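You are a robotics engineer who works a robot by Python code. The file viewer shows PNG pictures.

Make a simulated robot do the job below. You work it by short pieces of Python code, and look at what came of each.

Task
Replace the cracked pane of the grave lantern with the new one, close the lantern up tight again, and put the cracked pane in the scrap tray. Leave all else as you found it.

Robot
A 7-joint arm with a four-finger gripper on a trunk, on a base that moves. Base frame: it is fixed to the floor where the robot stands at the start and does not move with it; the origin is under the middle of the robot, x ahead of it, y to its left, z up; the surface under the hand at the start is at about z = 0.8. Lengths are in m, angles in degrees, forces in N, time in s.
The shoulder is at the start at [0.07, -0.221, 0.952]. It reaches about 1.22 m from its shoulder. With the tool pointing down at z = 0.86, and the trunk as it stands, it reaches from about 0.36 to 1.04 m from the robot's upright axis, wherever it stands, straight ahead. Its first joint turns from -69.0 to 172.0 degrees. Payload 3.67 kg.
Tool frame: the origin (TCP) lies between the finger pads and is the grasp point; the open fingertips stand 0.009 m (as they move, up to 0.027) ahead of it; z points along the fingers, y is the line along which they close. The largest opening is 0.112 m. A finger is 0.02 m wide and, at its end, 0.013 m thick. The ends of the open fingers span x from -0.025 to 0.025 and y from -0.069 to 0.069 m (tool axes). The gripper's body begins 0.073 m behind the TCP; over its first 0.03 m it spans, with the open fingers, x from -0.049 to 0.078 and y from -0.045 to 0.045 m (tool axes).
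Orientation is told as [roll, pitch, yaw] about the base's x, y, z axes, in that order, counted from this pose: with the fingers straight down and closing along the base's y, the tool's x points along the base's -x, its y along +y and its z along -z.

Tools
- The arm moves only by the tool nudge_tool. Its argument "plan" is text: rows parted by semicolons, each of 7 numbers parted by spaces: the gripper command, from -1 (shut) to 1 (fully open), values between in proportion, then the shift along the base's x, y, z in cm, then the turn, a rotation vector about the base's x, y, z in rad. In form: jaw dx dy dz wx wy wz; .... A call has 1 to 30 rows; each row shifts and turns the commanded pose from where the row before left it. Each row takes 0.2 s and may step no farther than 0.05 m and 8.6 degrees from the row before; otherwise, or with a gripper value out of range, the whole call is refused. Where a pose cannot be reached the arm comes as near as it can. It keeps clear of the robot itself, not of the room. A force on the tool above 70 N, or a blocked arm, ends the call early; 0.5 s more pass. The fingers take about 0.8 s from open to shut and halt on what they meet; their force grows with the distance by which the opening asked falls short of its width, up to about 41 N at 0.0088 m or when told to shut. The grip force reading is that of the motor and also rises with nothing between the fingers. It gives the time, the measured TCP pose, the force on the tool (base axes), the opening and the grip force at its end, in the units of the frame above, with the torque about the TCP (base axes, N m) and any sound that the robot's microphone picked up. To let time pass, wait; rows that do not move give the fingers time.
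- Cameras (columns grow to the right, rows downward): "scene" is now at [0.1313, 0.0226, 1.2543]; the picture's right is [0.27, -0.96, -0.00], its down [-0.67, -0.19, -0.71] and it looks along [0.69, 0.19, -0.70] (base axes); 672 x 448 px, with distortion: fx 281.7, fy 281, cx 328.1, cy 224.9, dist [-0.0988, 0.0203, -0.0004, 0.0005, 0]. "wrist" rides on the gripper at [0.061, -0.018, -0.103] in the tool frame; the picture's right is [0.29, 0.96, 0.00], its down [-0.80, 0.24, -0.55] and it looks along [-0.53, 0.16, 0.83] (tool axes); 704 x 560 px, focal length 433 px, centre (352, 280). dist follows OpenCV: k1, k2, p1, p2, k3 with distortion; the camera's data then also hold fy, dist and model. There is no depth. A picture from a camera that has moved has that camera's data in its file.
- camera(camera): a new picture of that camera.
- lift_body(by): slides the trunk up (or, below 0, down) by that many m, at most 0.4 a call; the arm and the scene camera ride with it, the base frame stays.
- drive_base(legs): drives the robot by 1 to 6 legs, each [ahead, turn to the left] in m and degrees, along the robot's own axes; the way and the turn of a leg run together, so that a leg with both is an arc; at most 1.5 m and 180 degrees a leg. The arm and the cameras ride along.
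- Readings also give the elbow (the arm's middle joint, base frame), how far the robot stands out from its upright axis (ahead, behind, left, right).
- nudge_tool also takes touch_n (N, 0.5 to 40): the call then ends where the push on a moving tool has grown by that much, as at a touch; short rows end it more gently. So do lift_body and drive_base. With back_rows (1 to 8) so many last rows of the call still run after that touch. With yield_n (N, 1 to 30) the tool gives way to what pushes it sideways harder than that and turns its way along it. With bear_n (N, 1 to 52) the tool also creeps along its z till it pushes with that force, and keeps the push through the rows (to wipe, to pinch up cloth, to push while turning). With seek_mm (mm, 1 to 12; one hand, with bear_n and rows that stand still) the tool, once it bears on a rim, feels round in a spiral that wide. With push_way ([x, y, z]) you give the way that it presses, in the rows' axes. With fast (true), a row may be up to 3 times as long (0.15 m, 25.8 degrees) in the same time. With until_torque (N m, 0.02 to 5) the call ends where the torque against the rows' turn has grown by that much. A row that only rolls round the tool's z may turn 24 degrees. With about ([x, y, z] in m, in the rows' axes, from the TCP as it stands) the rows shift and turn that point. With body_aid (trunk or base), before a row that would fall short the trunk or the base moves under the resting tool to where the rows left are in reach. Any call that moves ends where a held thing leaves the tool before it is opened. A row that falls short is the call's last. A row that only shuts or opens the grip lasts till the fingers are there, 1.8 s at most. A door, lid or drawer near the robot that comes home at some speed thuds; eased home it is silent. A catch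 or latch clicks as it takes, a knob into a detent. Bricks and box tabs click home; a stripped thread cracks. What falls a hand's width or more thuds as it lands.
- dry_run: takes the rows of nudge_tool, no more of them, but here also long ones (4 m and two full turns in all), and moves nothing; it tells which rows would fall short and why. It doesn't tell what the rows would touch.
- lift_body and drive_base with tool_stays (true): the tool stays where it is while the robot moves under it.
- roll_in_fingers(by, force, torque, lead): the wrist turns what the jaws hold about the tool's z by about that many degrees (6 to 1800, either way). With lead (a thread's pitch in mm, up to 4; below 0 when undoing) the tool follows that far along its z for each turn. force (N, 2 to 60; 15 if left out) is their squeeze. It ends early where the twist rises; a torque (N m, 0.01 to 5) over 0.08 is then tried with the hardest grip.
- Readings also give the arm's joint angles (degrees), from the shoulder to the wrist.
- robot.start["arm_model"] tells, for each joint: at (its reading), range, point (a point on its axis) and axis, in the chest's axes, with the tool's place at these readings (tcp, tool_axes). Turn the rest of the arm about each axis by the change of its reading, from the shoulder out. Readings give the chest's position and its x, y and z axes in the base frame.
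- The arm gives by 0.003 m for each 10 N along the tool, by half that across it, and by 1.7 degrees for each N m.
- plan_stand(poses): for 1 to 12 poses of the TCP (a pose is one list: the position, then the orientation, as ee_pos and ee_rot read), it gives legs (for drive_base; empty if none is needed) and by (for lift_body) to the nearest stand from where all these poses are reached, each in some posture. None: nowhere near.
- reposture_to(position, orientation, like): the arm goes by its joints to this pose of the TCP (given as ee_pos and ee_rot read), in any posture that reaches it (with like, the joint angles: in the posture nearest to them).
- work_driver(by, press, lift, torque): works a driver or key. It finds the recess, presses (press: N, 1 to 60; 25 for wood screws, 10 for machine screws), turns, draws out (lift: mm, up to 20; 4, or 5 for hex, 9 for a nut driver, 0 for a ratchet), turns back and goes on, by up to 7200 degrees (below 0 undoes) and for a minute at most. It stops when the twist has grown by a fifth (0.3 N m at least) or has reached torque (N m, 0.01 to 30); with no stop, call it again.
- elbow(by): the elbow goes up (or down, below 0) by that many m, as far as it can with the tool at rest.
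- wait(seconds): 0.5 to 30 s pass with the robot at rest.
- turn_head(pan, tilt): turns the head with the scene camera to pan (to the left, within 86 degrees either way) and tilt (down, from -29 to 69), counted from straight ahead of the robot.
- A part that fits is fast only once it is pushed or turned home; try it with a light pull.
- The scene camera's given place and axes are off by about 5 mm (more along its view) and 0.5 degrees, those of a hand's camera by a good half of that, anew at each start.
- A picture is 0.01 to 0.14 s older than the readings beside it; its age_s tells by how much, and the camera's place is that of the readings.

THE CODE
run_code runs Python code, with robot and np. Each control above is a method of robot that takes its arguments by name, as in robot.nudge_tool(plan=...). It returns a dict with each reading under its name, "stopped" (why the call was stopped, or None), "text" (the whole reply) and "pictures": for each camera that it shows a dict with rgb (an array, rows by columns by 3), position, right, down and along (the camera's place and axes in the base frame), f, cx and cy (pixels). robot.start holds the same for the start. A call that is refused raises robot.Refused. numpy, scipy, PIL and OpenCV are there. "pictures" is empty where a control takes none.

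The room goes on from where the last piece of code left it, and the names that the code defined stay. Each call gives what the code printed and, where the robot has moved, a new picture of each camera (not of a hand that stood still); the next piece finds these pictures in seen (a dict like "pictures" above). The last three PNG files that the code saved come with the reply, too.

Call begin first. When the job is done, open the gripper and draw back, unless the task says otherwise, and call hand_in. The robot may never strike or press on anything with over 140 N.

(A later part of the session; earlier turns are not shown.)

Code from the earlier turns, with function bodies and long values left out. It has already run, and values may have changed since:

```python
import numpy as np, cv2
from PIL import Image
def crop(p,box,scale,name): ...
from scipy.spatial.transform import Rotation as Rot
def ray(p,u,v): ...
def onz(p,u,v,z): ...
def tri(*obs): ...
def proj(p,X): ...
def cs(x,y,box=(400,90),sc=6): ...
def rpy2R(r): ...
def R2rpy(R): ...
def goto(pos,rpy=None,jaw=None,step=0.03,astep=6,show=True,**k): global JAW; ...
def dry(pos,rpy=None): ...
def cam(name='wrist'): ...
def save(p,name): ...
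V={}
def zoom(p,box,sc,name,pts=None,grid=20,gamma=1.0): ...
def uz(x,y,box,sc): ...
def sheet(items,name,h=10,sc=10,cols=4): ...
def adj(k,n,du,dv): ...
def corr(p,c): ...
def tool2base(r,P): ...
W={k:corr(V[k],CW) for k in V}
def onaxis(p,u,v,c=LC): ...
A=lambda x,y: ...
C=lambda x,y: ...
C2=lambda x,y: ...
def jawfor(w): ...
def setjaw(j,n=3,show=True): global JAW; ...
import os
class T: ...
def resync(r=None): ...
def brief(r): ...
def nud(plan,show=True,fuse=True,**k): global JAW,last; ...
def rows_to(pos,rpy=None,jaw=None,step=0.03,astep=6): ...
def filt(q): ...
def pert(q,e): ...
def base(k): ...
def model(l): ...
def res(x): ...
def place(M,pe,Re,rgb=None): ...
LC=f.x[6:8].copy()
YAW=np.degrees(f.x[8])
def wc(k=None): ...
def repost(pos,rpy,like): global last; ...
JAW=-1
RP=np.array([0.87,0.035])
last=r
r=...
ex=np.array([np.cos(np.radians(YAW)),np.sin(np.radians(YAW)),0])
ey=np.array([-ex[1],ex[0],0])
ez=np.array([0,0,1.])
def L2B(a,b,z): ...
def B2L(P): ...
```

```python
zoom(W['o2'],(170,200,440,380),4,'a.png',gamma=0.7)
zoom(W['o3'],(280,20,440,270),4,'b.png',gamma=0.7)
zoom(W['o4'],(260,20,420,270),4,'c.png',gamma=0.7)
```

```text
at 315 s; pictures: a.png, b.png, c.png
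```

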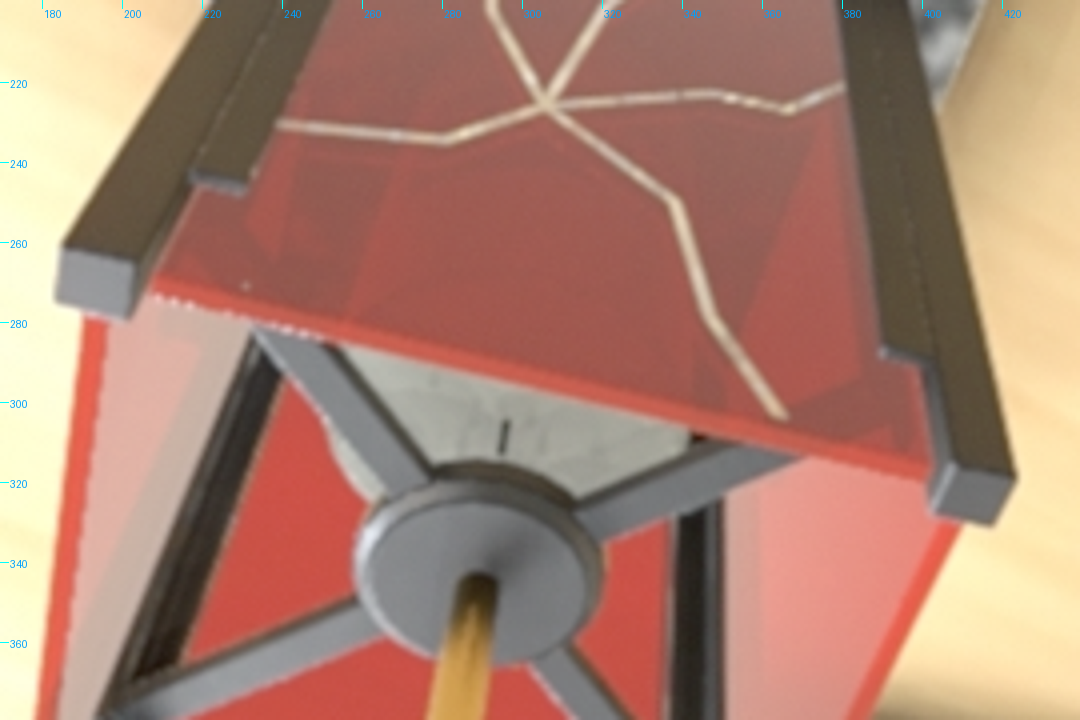

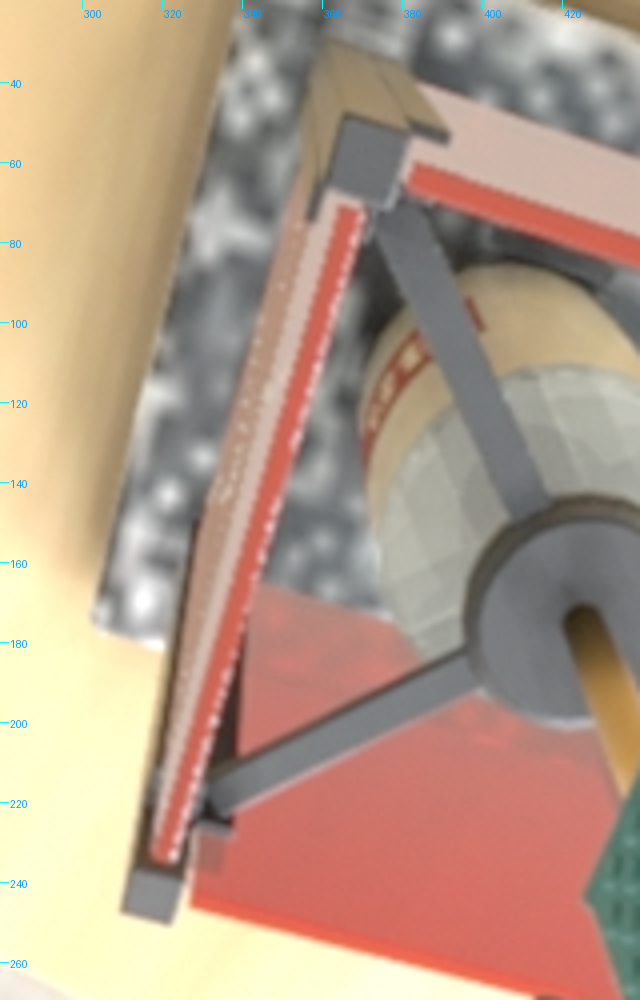

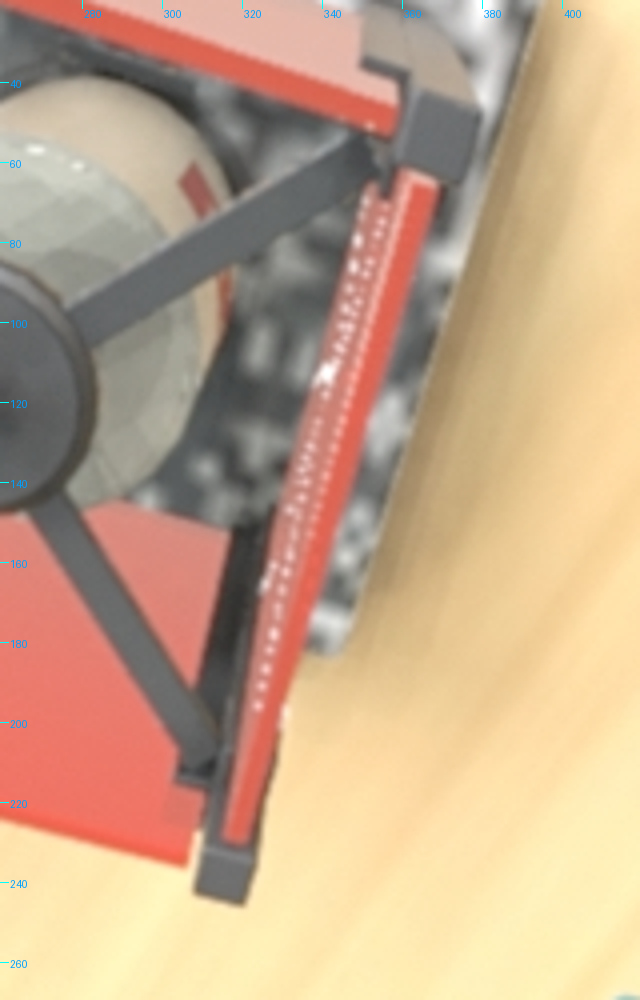

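```python
zoom(W['o1'],(220,20,460,280),4,'a.png',gamma=0.7)
```

```text
at 315 s; pictures: a.png
```

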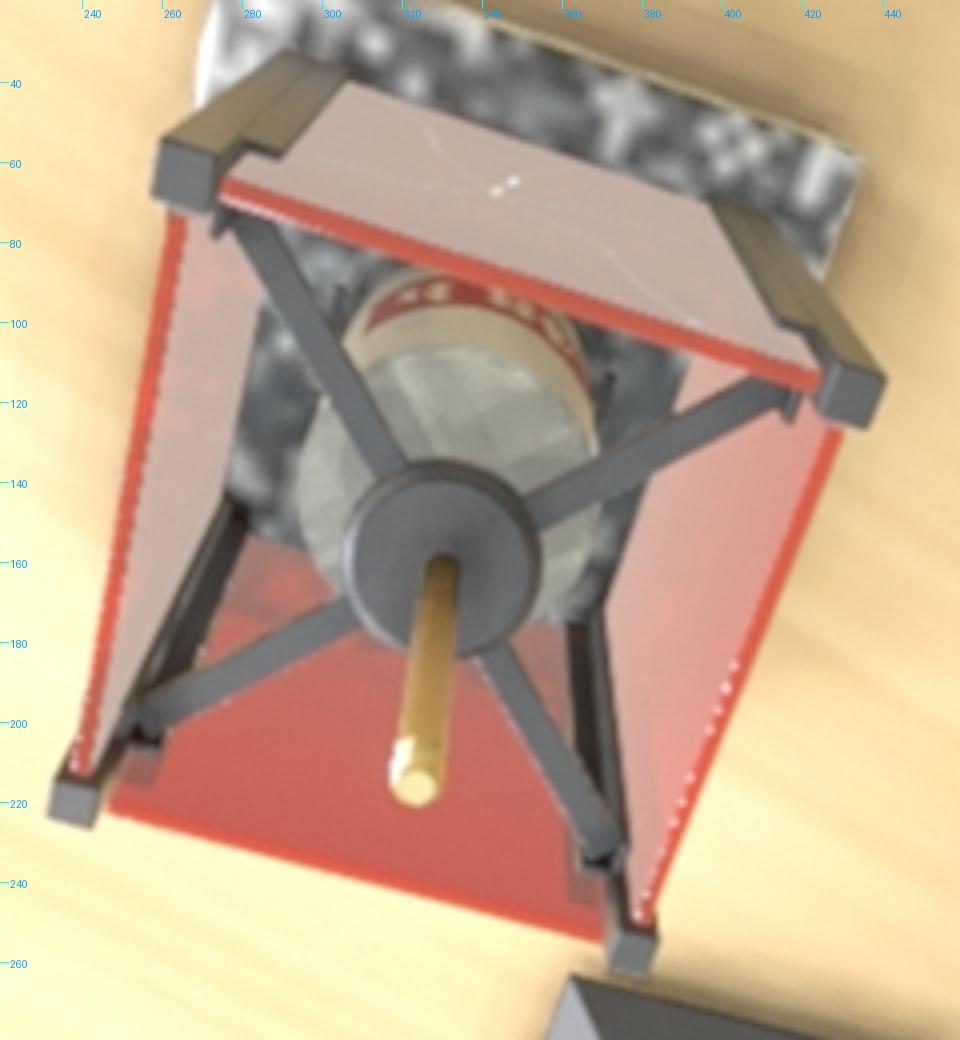

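```python
O1=lambda x,y:(W['o1'],*uz(x,y,(220,20),4));O2=lambda x,y:(W['o2'],*uz(x,y,(170,200),4));O3=lambda x,y:(W['o3'],*uz(x,y,(280,20),4));O4=lambda x,y:(W['o4'],*uz(x,y,(260,20),4))
def tl(lab,*o):
    X,e=tri(*o);print(lab,B2L(X),e);return X
tl('NR oo',O1(162,138),O2(62,245),O3(120,912),O4(481,108))
tl('NR oi',O1(221,156),O2(137,263),O3(131,866),O4(460,184))
tl('NR ii',O1(209,213),O2(128,319),O3(184,877),O4(395,166))
tl('NR io',O1(151,196),O2(54,301),O3(172,925),O4(413,90))
tl('NL oo',O1(887,379),O2(1016,479),O3(343,115),O4(245,906))
tl('NL oi',O1(832,362),O2(953,463),O3(324,188),O4(255,861))
tl('NL ii',O1(815,413),O2(930,512),O3(390,206),O4(203,850))
tl('NL io',O1(868,429),O2(993,526),O3(411,135),O4(194,893))
tl('pane R out',O1(224,178),O2(156,280),O3(155,857),O4(438,186))
tl('pane R in',O3(177,861),O4(410,178))
tl('pane L out',O3(337,203),O4(247,845))
tl('pane L in',O3(363,210),O4(223,839))
tl('lip R',O1(280,152),O2(250,184))
tl('lip L',O1(780,320),O2(880,346))
tl('disc',O1(441,565),O2(478,583),O3(582,620))
print(B2L(onz(*O1(417,787),1.0175)))
```

```text
NR oo [-0.0486 -0.0501  0.9594] [0.0008, 0.0002, 0.0003, 0.0004]
NR oi [-0.0488 -0.0428  0.9597] [0.001, 0.0004, 0.0004, 0.0003]
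NR ii [-0.0418 -0.0427  0.9594] [0.0007, 0.0006, 0.0002, 0.0]
NR io [-0.0415 -0.0501  0.9592] [0.0006, 0.0005, 0.0004, 0.0001]
NL oo [-0.0487  0.0484  0.9595] [0.0008, 0.0001, 0.0002, 0.0006]
NL oi [-0.0485  0.0412  0.9593] [0.0006, 0.0003, 0.0003, 0.0002]
NL ii [-0.0414  0.0415  0.9592] [0.0004, 0.0002, 0.0, 0.0003]
NL io [-0.0416  0.0487  0.9591] [0.0007, 0.0001, 0.0002, 0.0006]
pane R out [-0.0463 -0.0416  0.9581] [0.0006, 0.0002, 0.0003, 0.0007]
pane R in [-0.0434 -0.0418  0.9577] [0.0003, 0.0003]
pane L out [-0.047   0.04    0.9578] [0.0001, 0.0001]
pane L in [-0.0439  0.0401  0.9575] [0.0, 0.0]
lip R [-0.0482 -0.0367  0.9392] [0.0, 0.0]
lip L [-0.0477  0.0359  0.9386] [0.0006, 0.0006]
disc [ 0.0008 -0.0009  0.939 ] [0.0003, 0.0002, 0.0002]
[ 0.001  -0.0001  1.0175]
at 315 s; pictures: none, as the robot has not moved
```

```python
PA,PB=-0.0451,-0.0007
goto(L2B(PA,PB,1.05),[0,0,YAW+90],jaw=jawfor(0.015))
setjaw(JAW,2,show=False)
goto(L2B(PA,PB,1.0),step=0.01)
q=wc('g1')
PP=[L2B(PA+s,PB+b,0.9578) for s in(-0.0015,0.0015) for b in(-0.0408,0.0408)]
zoom(q,(240,40,460,340),3,'a.png',pts=PP)
p=cam('scene'); zoom(p,(370,110,500,260),6,'b.png',gamma=0.7)
```

```text
cmd [ 0.6673 -0.1547  1.0502] [  0.    0.  105.2] | pos [ 0.6675 -0.1552  1.0515] rot [-0.1, -0.3, 105.1] F [0.1, 0.0, 0.7] T [0.0, 0.02, 0.01] open 0.0147 ff 0.0 stop None
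cmd [ 0.6671 -0.1546  0.9999] [ -0.   -0.  105.1] | pos [ 0.6655 -0.1546  0.9988] rot [-0.1, -0.3, 105.1] F [-0.2, -1.0, -0.7] T [-0.01, -0.01, 0.01] open 0.0147 ff 0.1 stop None
at 317 s; pictures: scene, wrist, a.png, b.png
```

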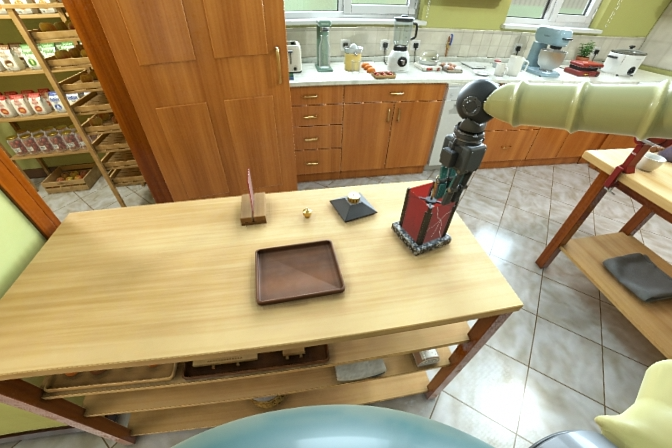

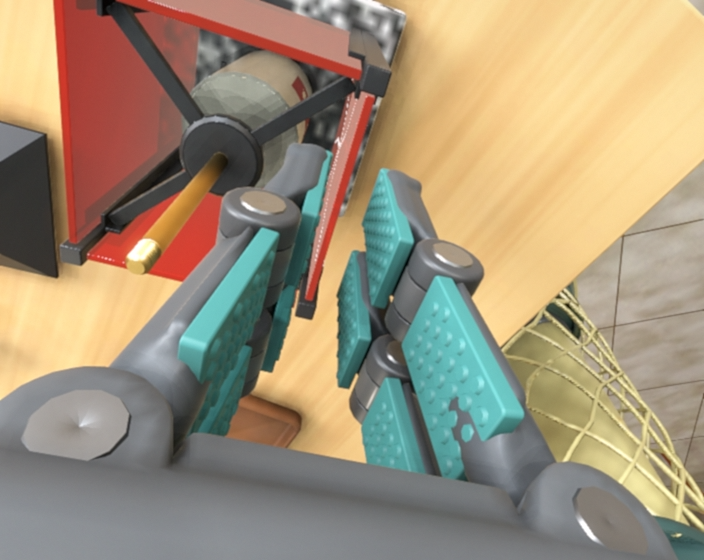

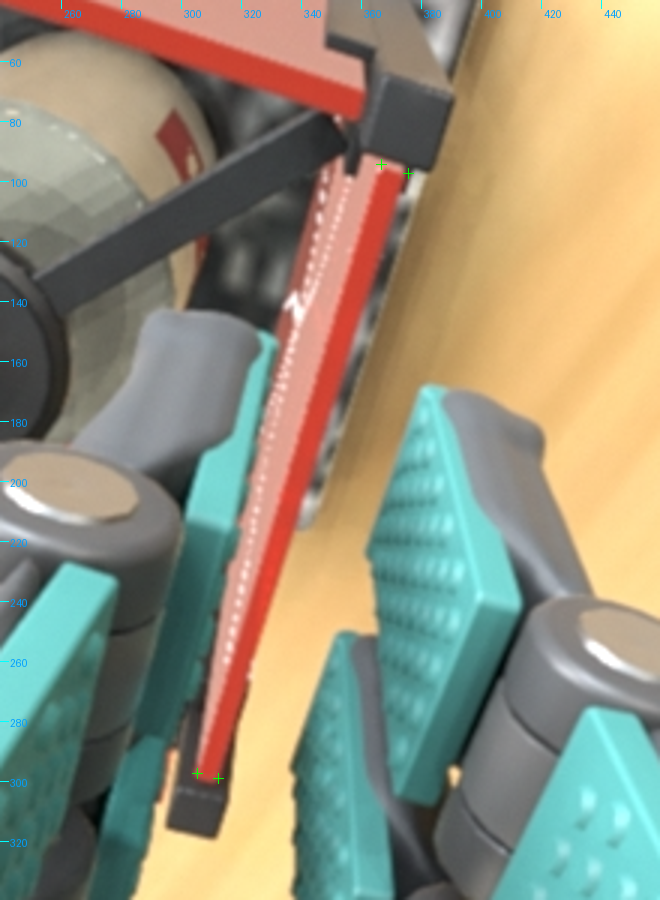

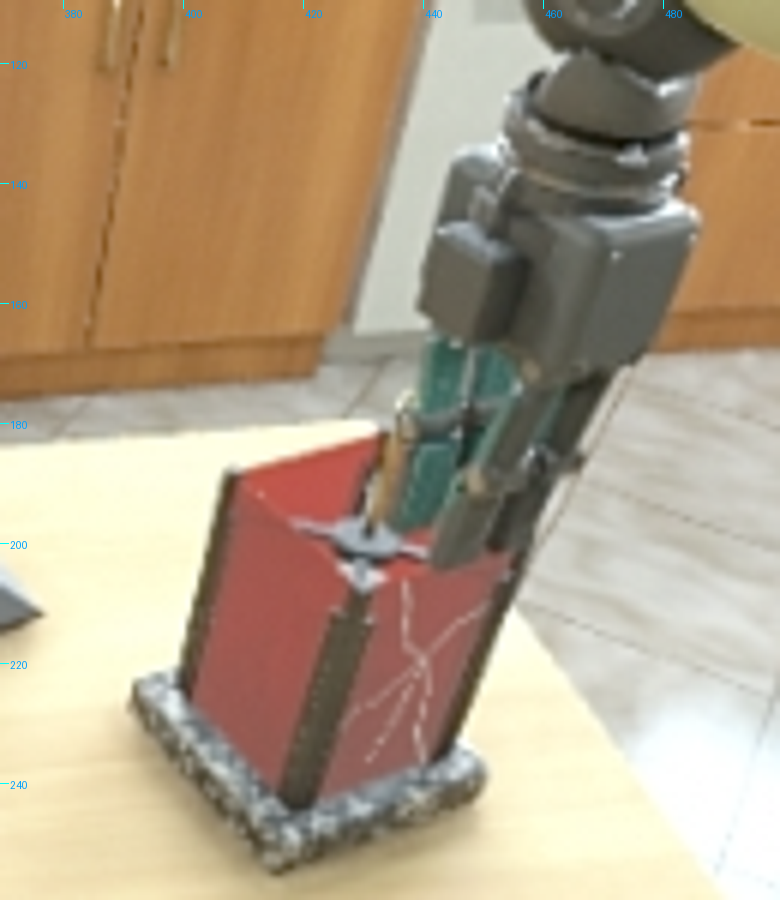

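```python
goto(L2B(PA,PB,0.9695),[0,0,YAW+90],step=0.003,touch_n=4)
q=wc('g2'); zoom(q,(240,80,460,400),3,'a.png',pts=PP)
```

```text
cmd [ 0.6674 -0.1545  0.9695] [ -0.   -0.  105.1] | pos [ 0.668  -0.1534  0.9693] rot [-0.2, -0.3, 105.1] F [-0.2, 0.5, 0.3] T [0.0, -0.01, 0.03] open 0.0147 ff 0.1 stop None
at 320 s; pictures: scene, wrist, a.png
```

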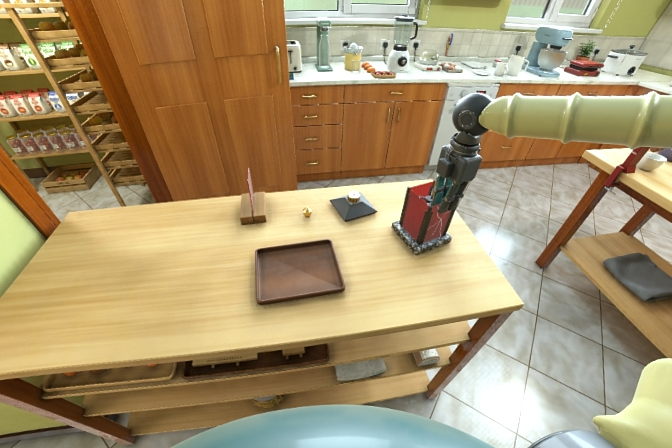

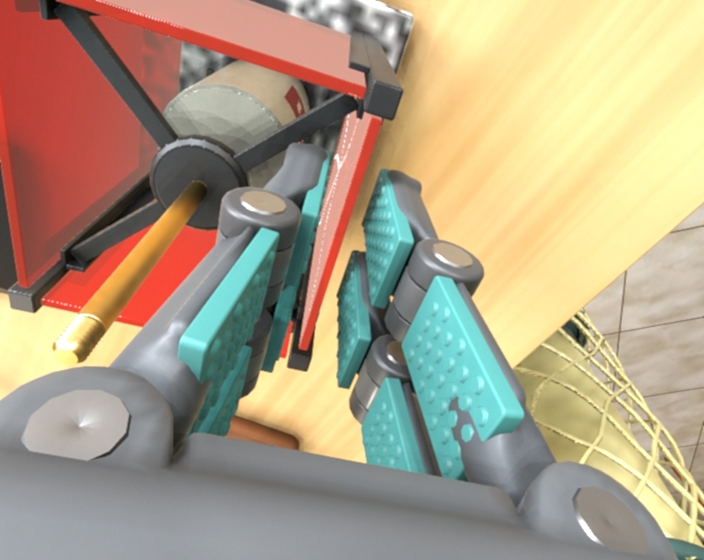

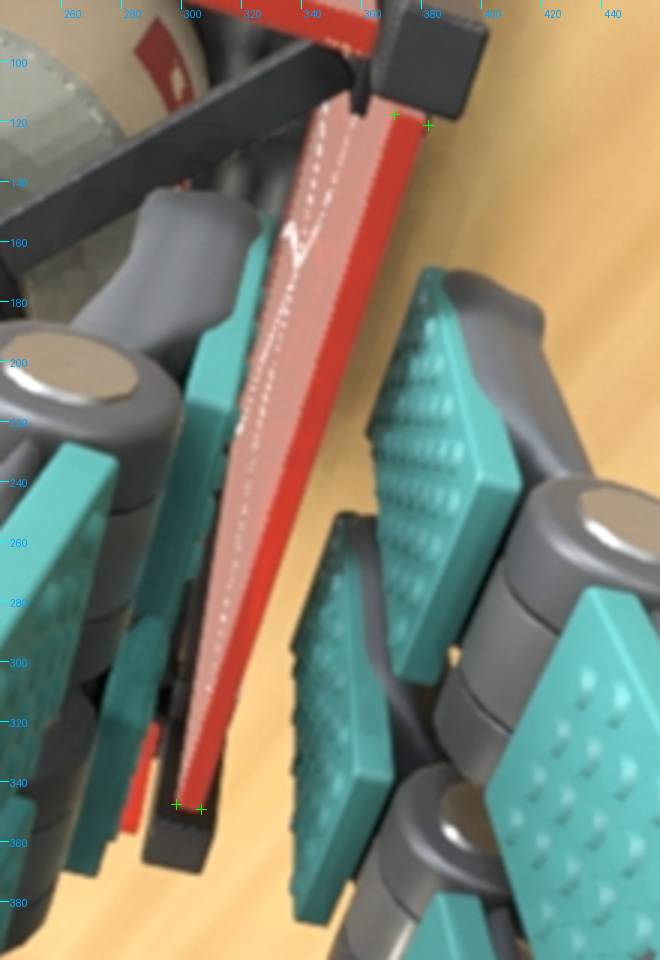

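```python
nud([[jawfor(w),0,0,0,0,0,0] for w in (0.011,0.007,0.004,0.0005,0.0005,0.0005,0.0005)])
r=robot.wait(seconds=0.5);last=r;brief(r);print(r.get('mean force'))
q=wc('g3'); zoom(q,(240,80,460,400),3,'a.png',pts=PP)
```

```text
cmd [ 0.6674 -0.1545  0.9695] [ -0.   -0.  105.1] | pos [ 0.6684 -0.1537  0.9692] rot [0.1, -0.1, 105.0] F [-1.1, 0.5, -0.2] T [-0.01, 0.02, 0.06] open 0.0034 ff 37.8 stop None
  >> mean force: [-0.32, -0.12, -0.02]
cmd [ 0.6674 -0.1545  0.9695] [ -0.   -0.  105.1] | pos [ 0.6684 -0.1537  0.9692] rot [0.1, -0.1, 105.0] F [-1.2, 0.1, 0.4] T [-0.01, 0.02, 0.04] open 0.0034 ff 37.7 stop None
[-1.56, -0.37, 0.04]
at 323 s; pictures: scene, wrist, a.png
```

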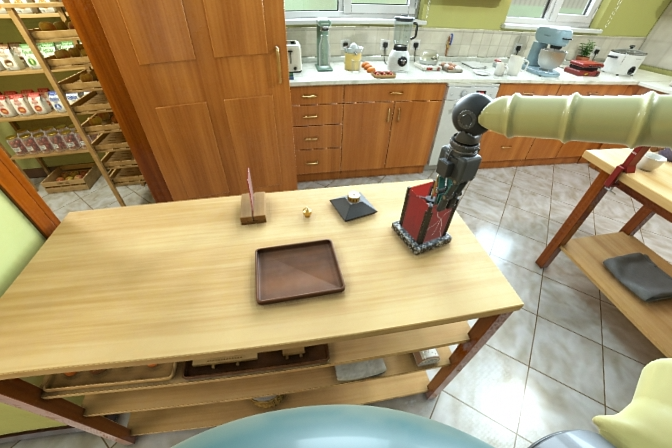

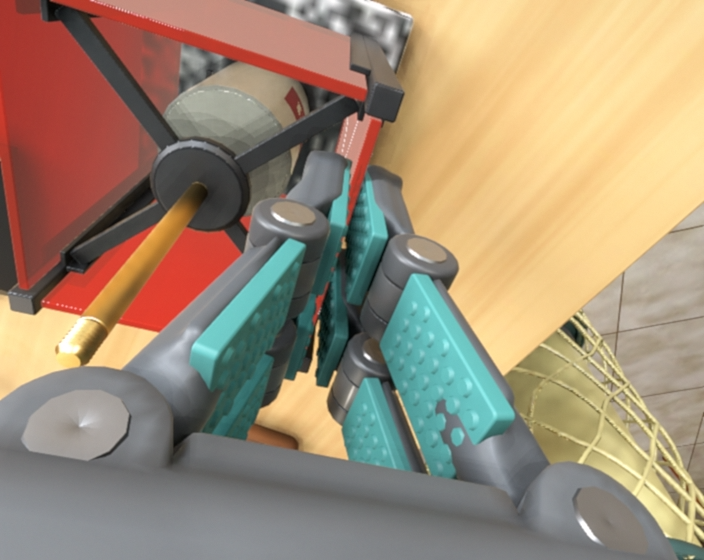

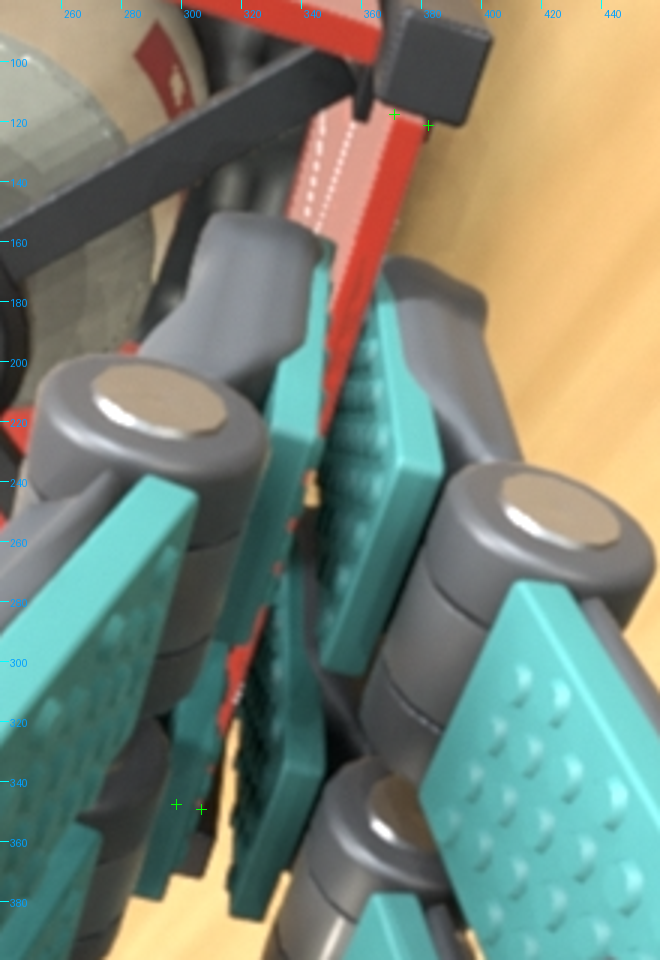

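```python
def hold(n=3,show=True):
    r=nud([[JAW,0,0,0,0,0,0]]*n,show=False)
    return np.array(r['mean force'])
goto(T.p-0.0003*ex)
PG=(T.p.copy(),T.R.copy()); LOG=[]
for i in range(6):
    r=nud([[JAW,0,0,0.4,0,0,0]]*5,touch_n=6)
    LOG.append((T.p.copy(),r['ft_force']))
    if r['stopped']: break
q=wc('g4')
p=cam('scene'); zoom(p,(370,90,500,260),6,'b.png',gamma=0.7)
```

```text
cmd [ 0.6671 -0.1546  0.9695] [ -0.   -0.  105.1] | pos [ 0.6658 -0.1549  0.9701] rot [0.0, -0.1, 104.9] F [0.7, -0.3, 0.0] T [-0.04, -0.06, 0.03] open 0.0034 ff 37.5 stop None
cmd [ 0.667  -0.1547  0.9895] [ -0.   -0.  105.1] | pos [ 0.666  -0.1556  0.9894] rot [0.0, -0.1, 104.9] F [-1.2, 0.1, -1.3] T [-0.04, 0.01, -0.02] open 0.0034 ff 37.8 stop None
cmd [ 0.667  -0.1547  1.0094] [ -0.   -0.  105.1] | pos [ 0.6673 -0.1543  1.0089] rot [0.1, -0.1, 104.9] F [-0.1, 0.5, 0.6] T [-0.01, 0.05, 0.03] open 0.0034 ff 37.4 stop None
cmd [ 0.6669 -0.1545  1.0294] [ -0.   -0.  105.1] | pos [ 0.6655 -0.1529  1.0288] rot [0.0, -0.1, 104.9] F [-1.3, -0.5, -0.4] T [-0.03, -0.03, 0.0] open 0.0034 ff 37.2 stop None
cmd [ 0.6669 -0.1544  1.0493] [ -0.   -0.  105.1] | pos [ 0.6671 -0.1535  1.0489] rot [0.1, -0.1, 104.9] F [0.0, 0.6, -1.1] T [0.0, -0.01, 0.02] open 0.0034 ff 37.3 stop None
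cmd [ 0.6668 -0.1543  1.0692] [ -0.   -0.  105.1] | pos [ 0.6663 -0.154   1.0678] rot [0.1, -0.1, 104.9] F [0.0, 0.2, -1.9] T [-0.01, 0.0, -0.03] open 0.0034 ff 37.2 stop None
cmd [ 0.6669 -0.1544  1.0891] [ -0.   -0.  105.1] | pos [ 0.667  -0.155   1.0881] rot [0.1, -0.1, 104.9] F [0.6, 0.4, 0.0] T [-0.03, -0.02, 0.01] open 0.0034 ff 37.2 stop None
at 333 s; pictures: scene, wrist, b.png
```

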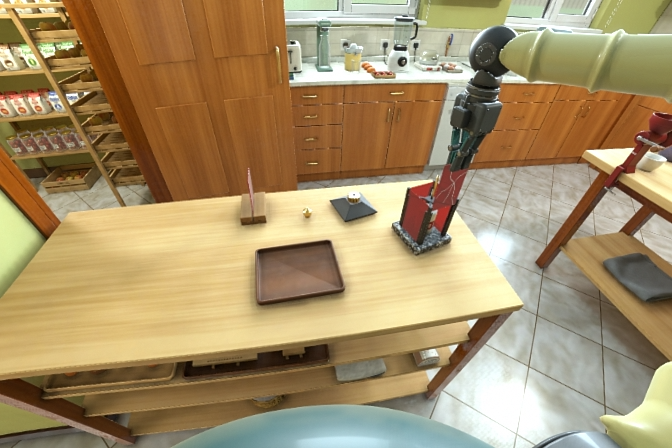

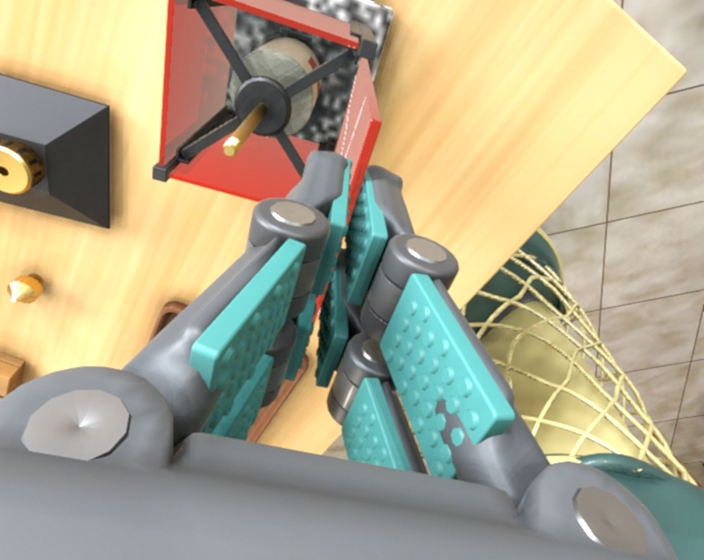

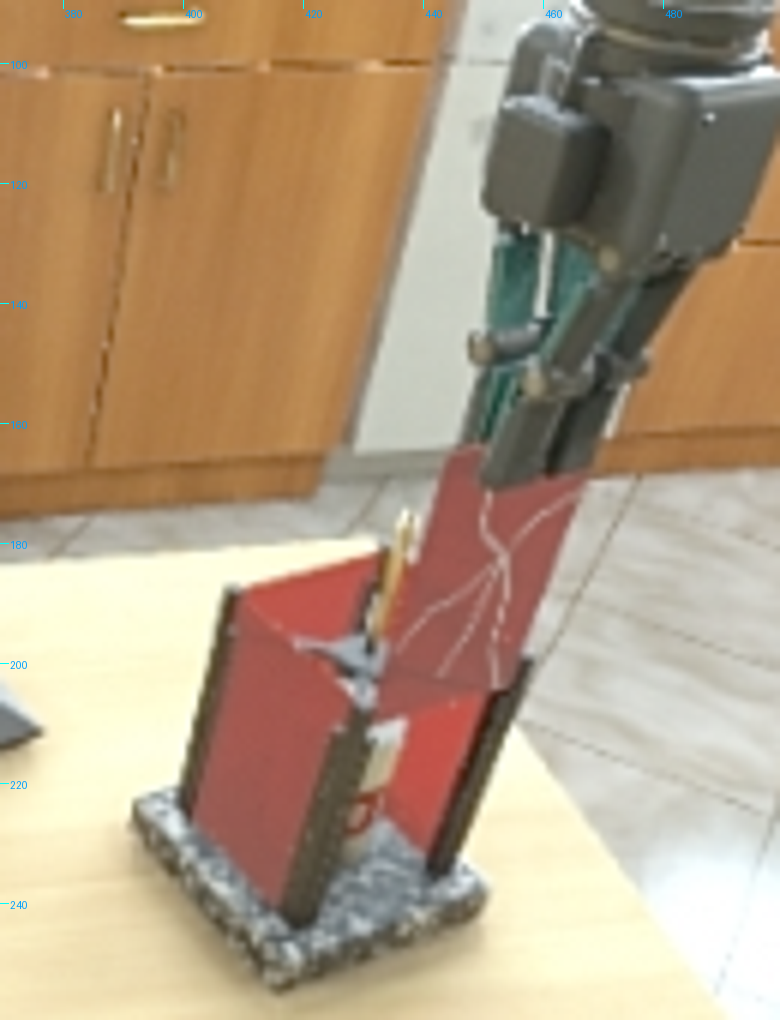

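```python
r=nud([[JAW,0,0,0.4,0,0,0]]*5,touch_n=6); q=wc('g5')
r=nud([[JAW,0,0,0.4,0,0,0]]*5,touch_n=6); q=wc('g6')
ims=[]
for k in('g4','g5','g6'):
    zoom(W[k],(325,20,405,170),6,'t.png',grid=10,gamma=0.8); ims.append(Image.open('t.png').copy())
im=Image.new('RGB',(480*3,900))
for i,t in enumerate(ims): im.paste(t,(480*i,0))
im.save('a.png');os.remove('t.png')
```

```text
cmd [ 0.6669 -0.1543  1.109 ] [ -0.   -0.  105.1] | pos [ 0.667  -0.1532  1.1088] rot [0.1, -0.1, 104.9] F [-1.2, -0.2, -1.6] T [0.0, 0.03, 0.01] open 0.0034 ff 37.7 stop None
cmd [ 0.6667 -0.1543  1.129 ] [ -0.   -0.  105.1] | pos [ 0.6649 -0.1543  1.129 ] rot [0.1, -0.1, 104.9] F [-0.2, 0.0, -0.9] T [0.02, -0.01, 0.01] open 0.0034 ff 37.5 stop None
at 337 s; pictures: scene, wrist, a.png
```

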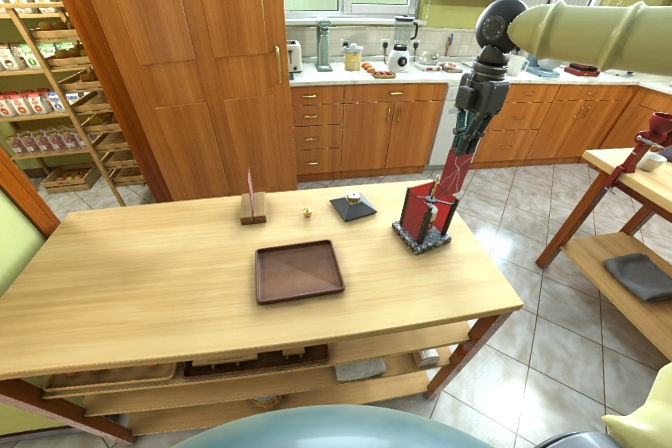

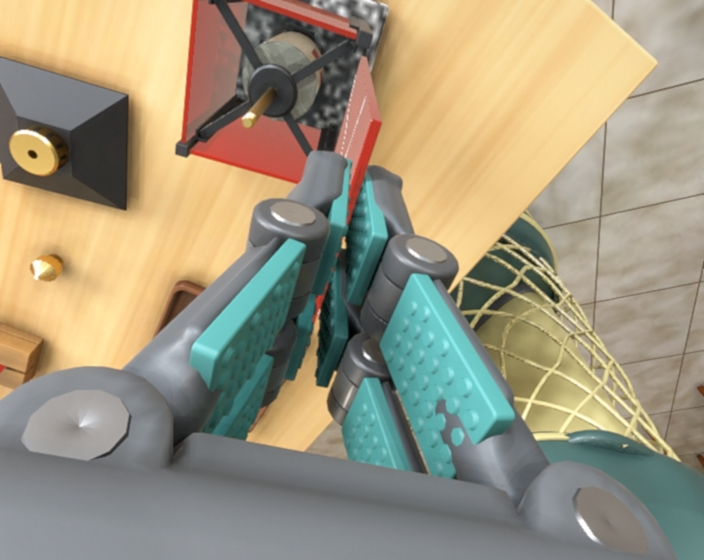

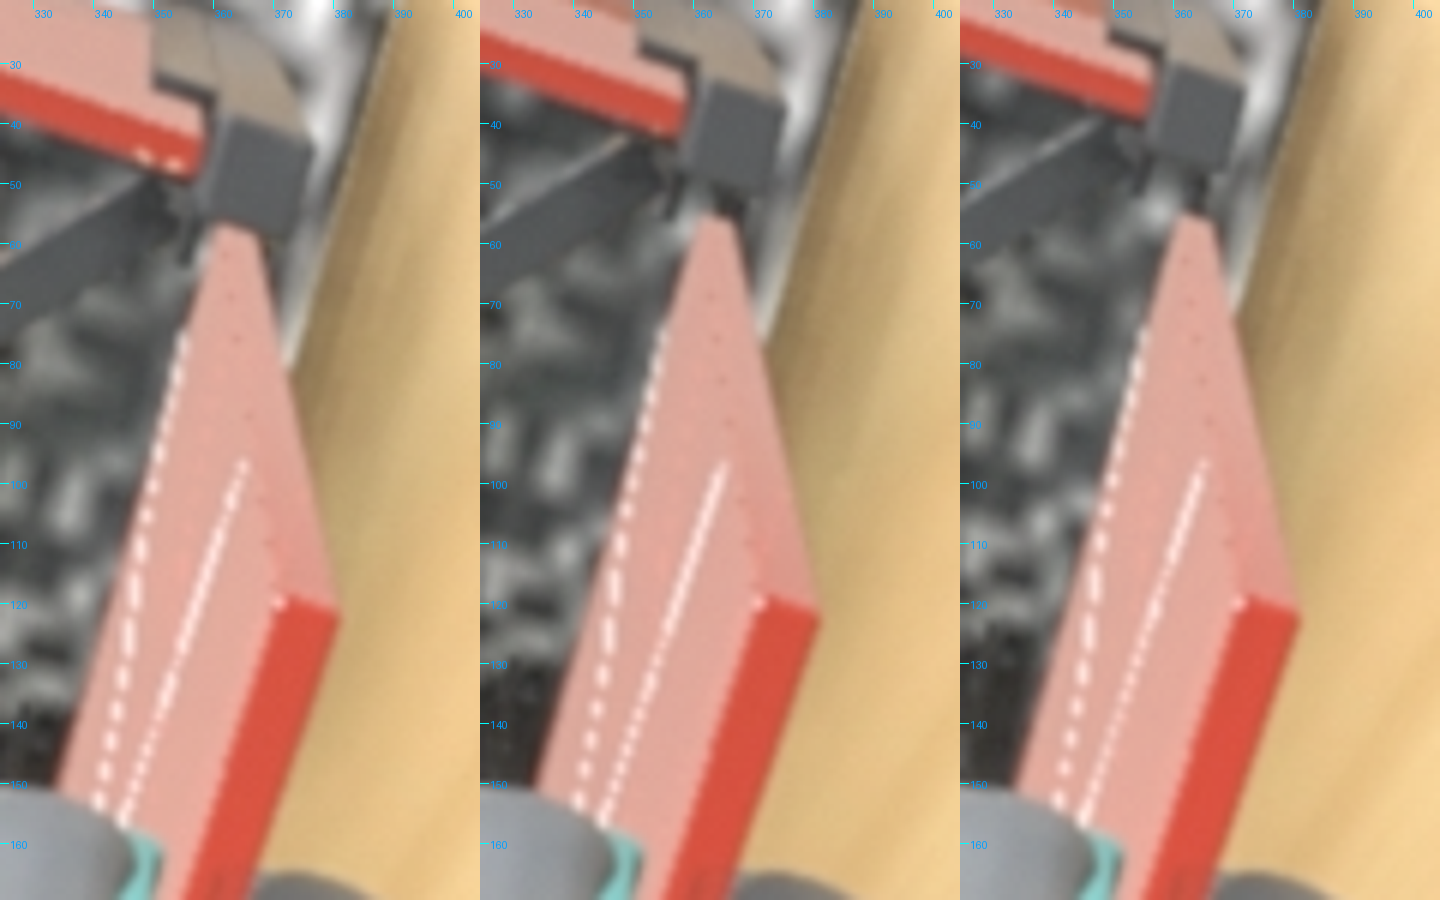

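```python
goto(T.p+[0,0,0.03],step=0.015)
goto([0.62,-0.08,1.16],step=0.02)
goto([0.64,0.14,1.12],[0,0,90],step=0.02)
q=wc('t1')
zoom(W['h'],(335,0,635,240),3,'a.png'); zoom(W['j60'],(360,40,660,280),3,'b.png')
print(last['joint angles'])
def RL(th,yaw=0): return Rot.from_euler('z',yaw,degrees=True).as_matrix()@Rot.from_euler('y',-th,degrees=True).as_matrix()@rpy2R([0,0,90])
dry([0.60,0.25,0.87],RL(72))
```

```text
cmd [ 0.6666 -0.1543  1.1591] [ -0.   -0.  105.1] | pos [ 0.6664 -0.1546  1.1593] rot [0.1, -0.1, 104.9] F [-0.1, 0.2, -0.6] T [0.0, -0.03, 0.01] open 0.0034 ff 37.9 stop None
cmd [ 0.6199 -0.08    1.16  ] [  0.   -0.  105.1] | pos [ 0.619  -0.0801  1.1598] rot [0.1, -0.1, 104.9] F [0.2, 0.1, -1.1] T [0.03, 0.02, -0.02] open 0.0034 ff 37.4 stop None
cmd [0.6402 0.1398 1.1201] [-0.  0. 90.] | pos [0.642  0.1382 1.1213] rot [0.0, 0.1, 90.1] F [0.4, -0.1, -0.2] T [0.02, -0.05, 0.0] open 0.0034 ff 37.2 stop None
[145.1, 31.6, 49.5, 111.8, -48.5, -72.7, -34.3]
every row is in reach
at 342 s; pictures: scene, wrist, a.png, b.png
```

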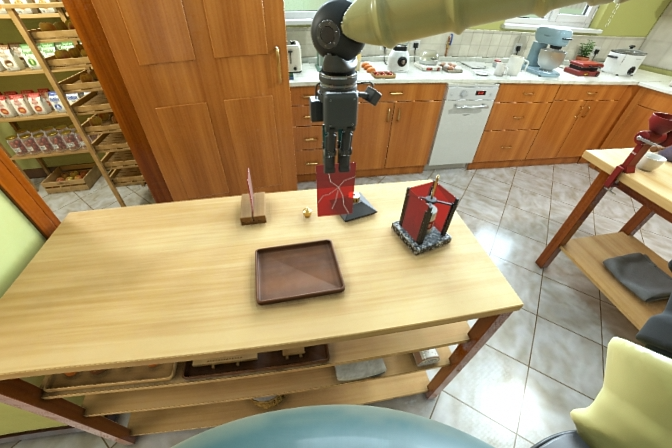

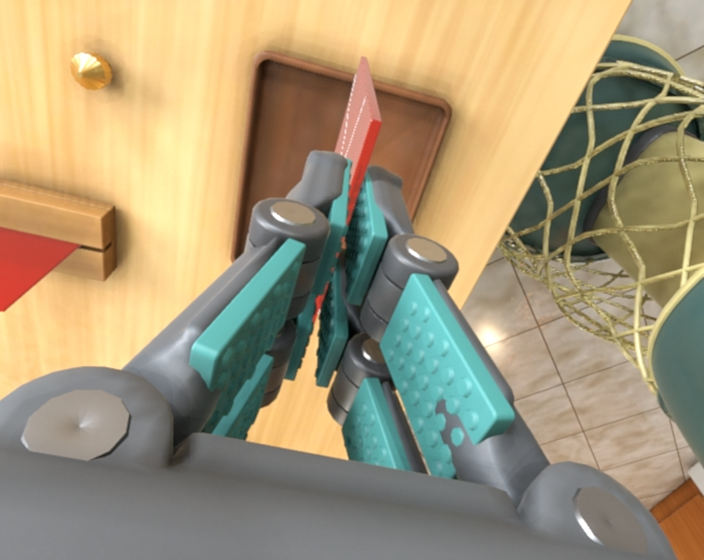

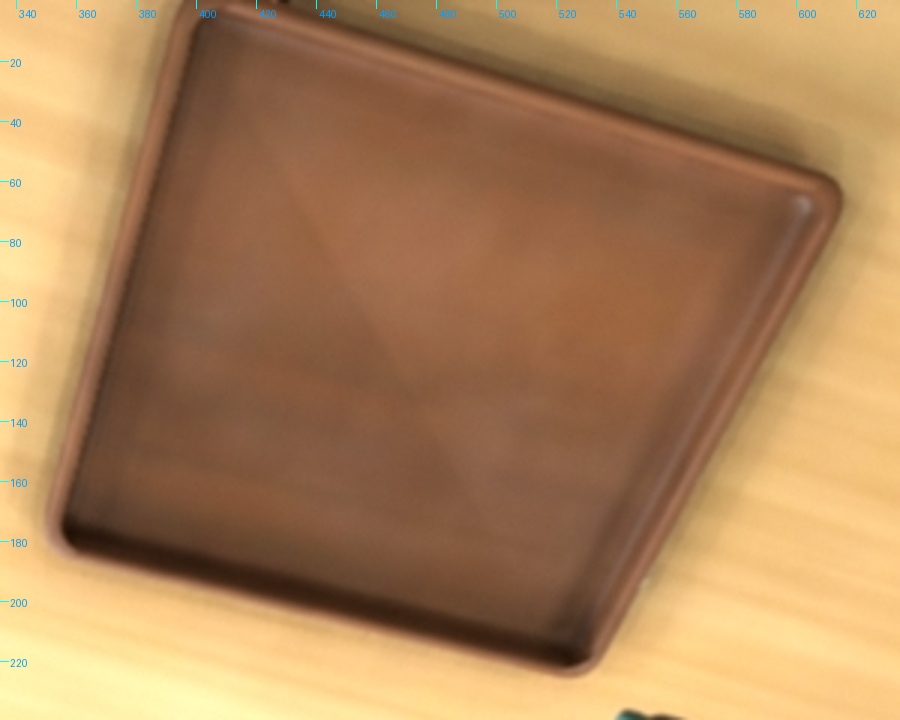

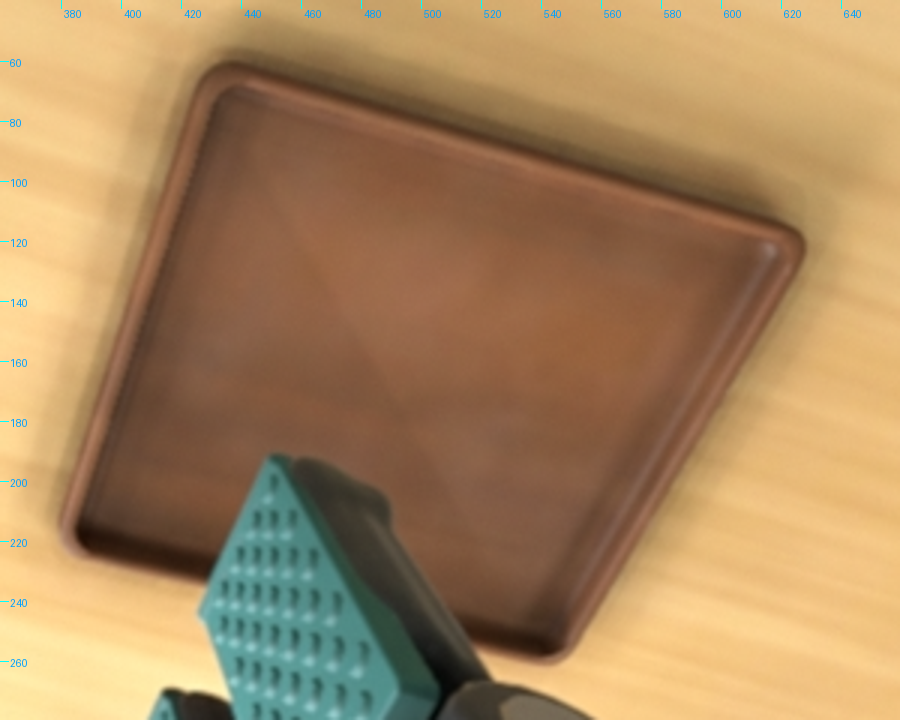

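```python
H=lambda x,y:(W['h'],*uz(x,y,(335,0),3));J=lambda x,y:(W['j60'],*uz(x,y,(360,40),3))
print(tri(J(213,78),(W['t1'],447,104)))
print(tri(H(58,545),J(72,546),(W['t1'],262,56)))
for z in (0.818,):
    for o in (J(213,78),J(795,237),J(560,657),J(72,546),H(830,190),H(590,668),H(58,545)): print(onz(*o,z))
```

```text
(array([0.5485, 0.1283, 0.8121]), [0.0007, 0.0007])
(array([0.7121, 0.1368, 0.8264]), [0.0002, 0.0005, 0.0004])
[0.5482 0.1265 0.818 ]
[0.5352 0.3335 0.818 ]
[0.7041 0.3451 0.818 ]
[0.7157 0.1381 0.818 ]
[0.5364 0.3331 0.818 ]
[0.7032 0.3452 0.818 ]
[0.7153 0.138  0.818 ]
at 342 s; pictures: none, as the robot has not moved
```

```python
TC=np.array([0.626,0.236,0]);TY=3.4;tu=np.array([np.cos(np.radians(TY)),np.sin(np.radians(TY)),0])
def tpose(s,z,phi,pt):
    R=RL(90-phi,TY); return TC+s*tu+z*ez-R@np.array(pt),R
goto([0.62,0.236,1.08],[0,0,90+TY],step=0.02)
p,R=tpose(0.070,0.88,20,[0,0,0.1467]);print(p)
dry(p,R)
r=goto(p,R,step=0.015,astep=4)
print(r['joint angles'],r['elbow'])
p2,R=tpose(0.070,0.80,20,[0,0,0.1467]);dry(p2,R)
```

```text
cmd [0.6202 0.2361 1.0799] [-0.  -0.  93.4] | pos [0.6217 0.2369 1.079 ] rot [0.0, -0.2, 93.3] F [-0.6, 0.3, -1.0] T [0.03, -0.01, -0.02] open 0.0034 ff 37.3 stop None
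[0.5583 0.232  0.9302]
would fall short: row 7, 8, 9 (row 7: joint 4 at its end (1 is at the shoulder); short by 0.009 m and 4.0 degrees; the last pose is in reach with the trunk moved by 0.1 m; with body_aid the robot looks for a place from which the rows are in reach)
  !! off by [0.0178 0.0007 0.0418] [-1.1453 19.5665 -0.099 ]
cmd [0.5583 0.232  0.9302] [-70.    0.   93.4] | pos [0.5761 0.2327 0.972 ] rot [-50.4, 0.0, 93.3] F [0.2, -1.0, -1.0] T [0.01, 0.06, -0.05] open 0.0034 ff 37.7 stop None
  >> out of reach, approached as far as the arm can: row 14 (row 14: joint 4 at its end (1 is at the shoulder); short by 0.009 m and 4.0 degrees)
[146.8, 8.5, 41.0, 143.8, -131.6, -56.4, 52.7] [0.3852, -0.034, 1.5191]
every row is in reach
at 348 s; pictures: scene, wrist
```

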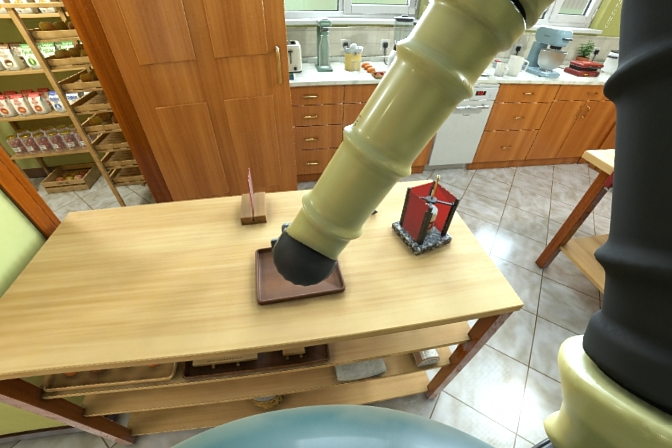

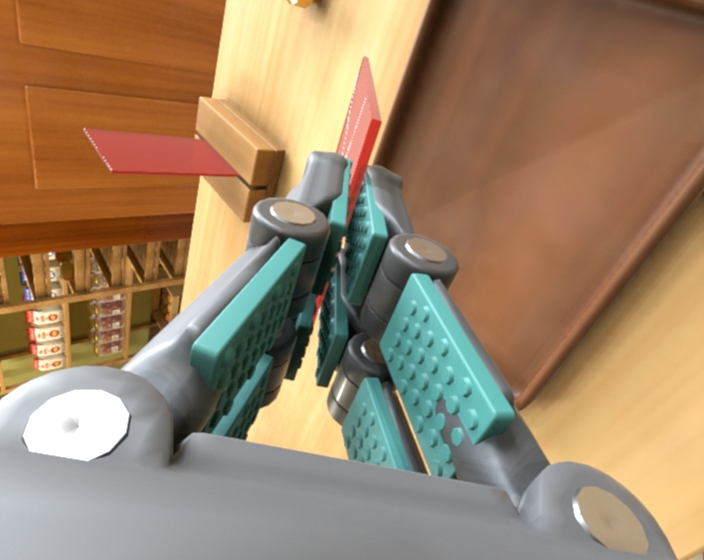

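```python
r=robot.lift_body(by=0.12,tool_stays=True); last=r; resync(); brief(r); print(r['joint angles'])
r=nud([[JAW,0,0,0.3,0,0,0]])
p,R=tpose(0.070,0.86,20,[0,0,0.1467]);print(p)
dry(p,R)
```

```text
cmd [0.5755 0.2329 0.972 ] [-50.3   0.   93.3] | pos [0.5755 0.2329 0.972 ] rot [-50.3, 0.0, 93.3] F [0.0, 0.7, -0.5] T [-0.05, 0.03, 0.0] open 0.0034 ff 38.3 stop None
[130.4, 2.7, 36.0, 141.9, -145.2, -67.5, 63.1]
cmd [0.5759 0.2335 0.9751] [-50.3   0.   93.3] | pos [0.5763 0.2342 0.9753] rot [-50.6, 0.2, 93.2] F [0.1, -0.1, -1.0] T [0.04, 0.09, -0.04] open 0.0034 ff 37.8 stop None
[0.5583 0.232  0.9102]
every row is in reach
at 351 s; pictures: scene, wrist
```

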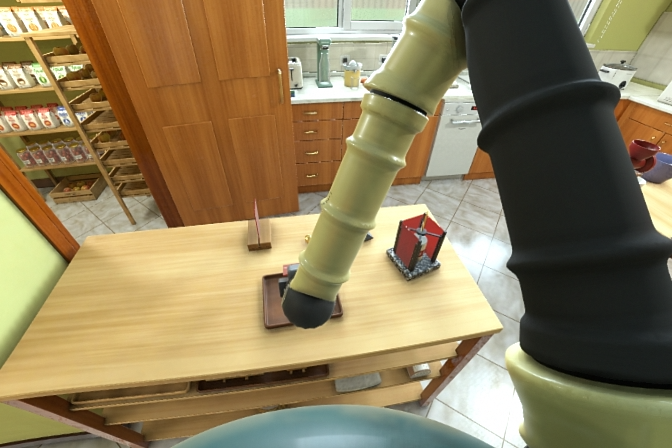

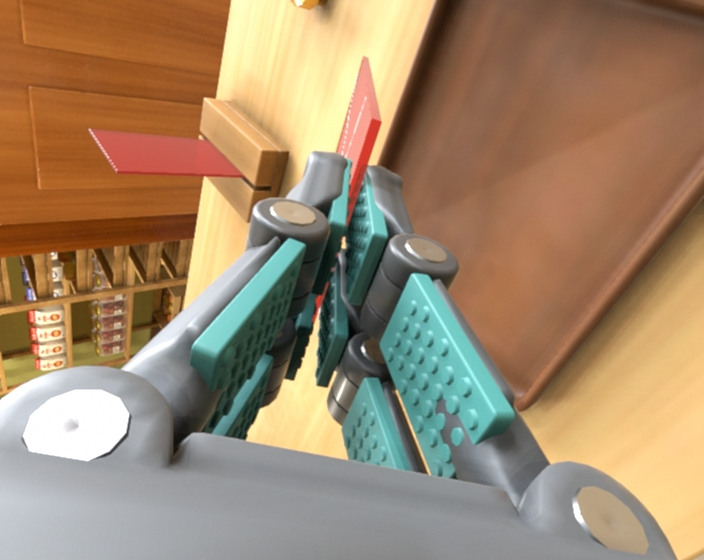

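```python
_nud=nud
def nud(plan,show=True,**k):
    r=_nud(plan,show=show,**k)
    if 'out of reach' in r['text']: resync(r); r['stopped']=r['stopped'] or 'out of reach'
    return r
r=goto(p,R,step=0.012,astep=3)
print(r['joint angles'],r['elbow'])
p,R=tpose(0.070,0.835,20,[0,0,0.1467])
if not r['stopped']: r=goto(p,R,step=0.005,touch_n=3)
q=wc('t2'); 
TRM=[TC+a*tu+b*np.array([-tu[1],tu[0],0])+0.82*ez for a in(-0.087,0.087) for b in np.linspace(-0.1,0.1,9)]
zoom(q,(0,0,704,560),2,'a.png',pts=TRM,grid=50)
```

```text
cmd [0.5585 0.2315 0.91  ] [-70.    0.1  93.3] | pos [0.5589 0.2304 0.9097] rot [-70.1, 0.2, 93.2] F [-0.9, 0.0, -0.6] T [0.0, 0.07, 0.06] open 0.0034 ff 37.8 stop None
[114.4, -8.5, 28.3, 140.3, -158.3, -99.8, 76.8] [0.5609, 0.1122, 1.4071]
cmd [0.5583 0.2319 0.885 ] [-70.   -0.   93.4] | pos [0.5586 0.2316 0.8843] rot [-70.1, 0.2, 93.2] F [-0.5, 0.5, -0.8] T [0.01, 0.06, 0.01] open 0.0034 ff 37.8 stop None
at 354 s; pictures: scene, wrist, a.png
```

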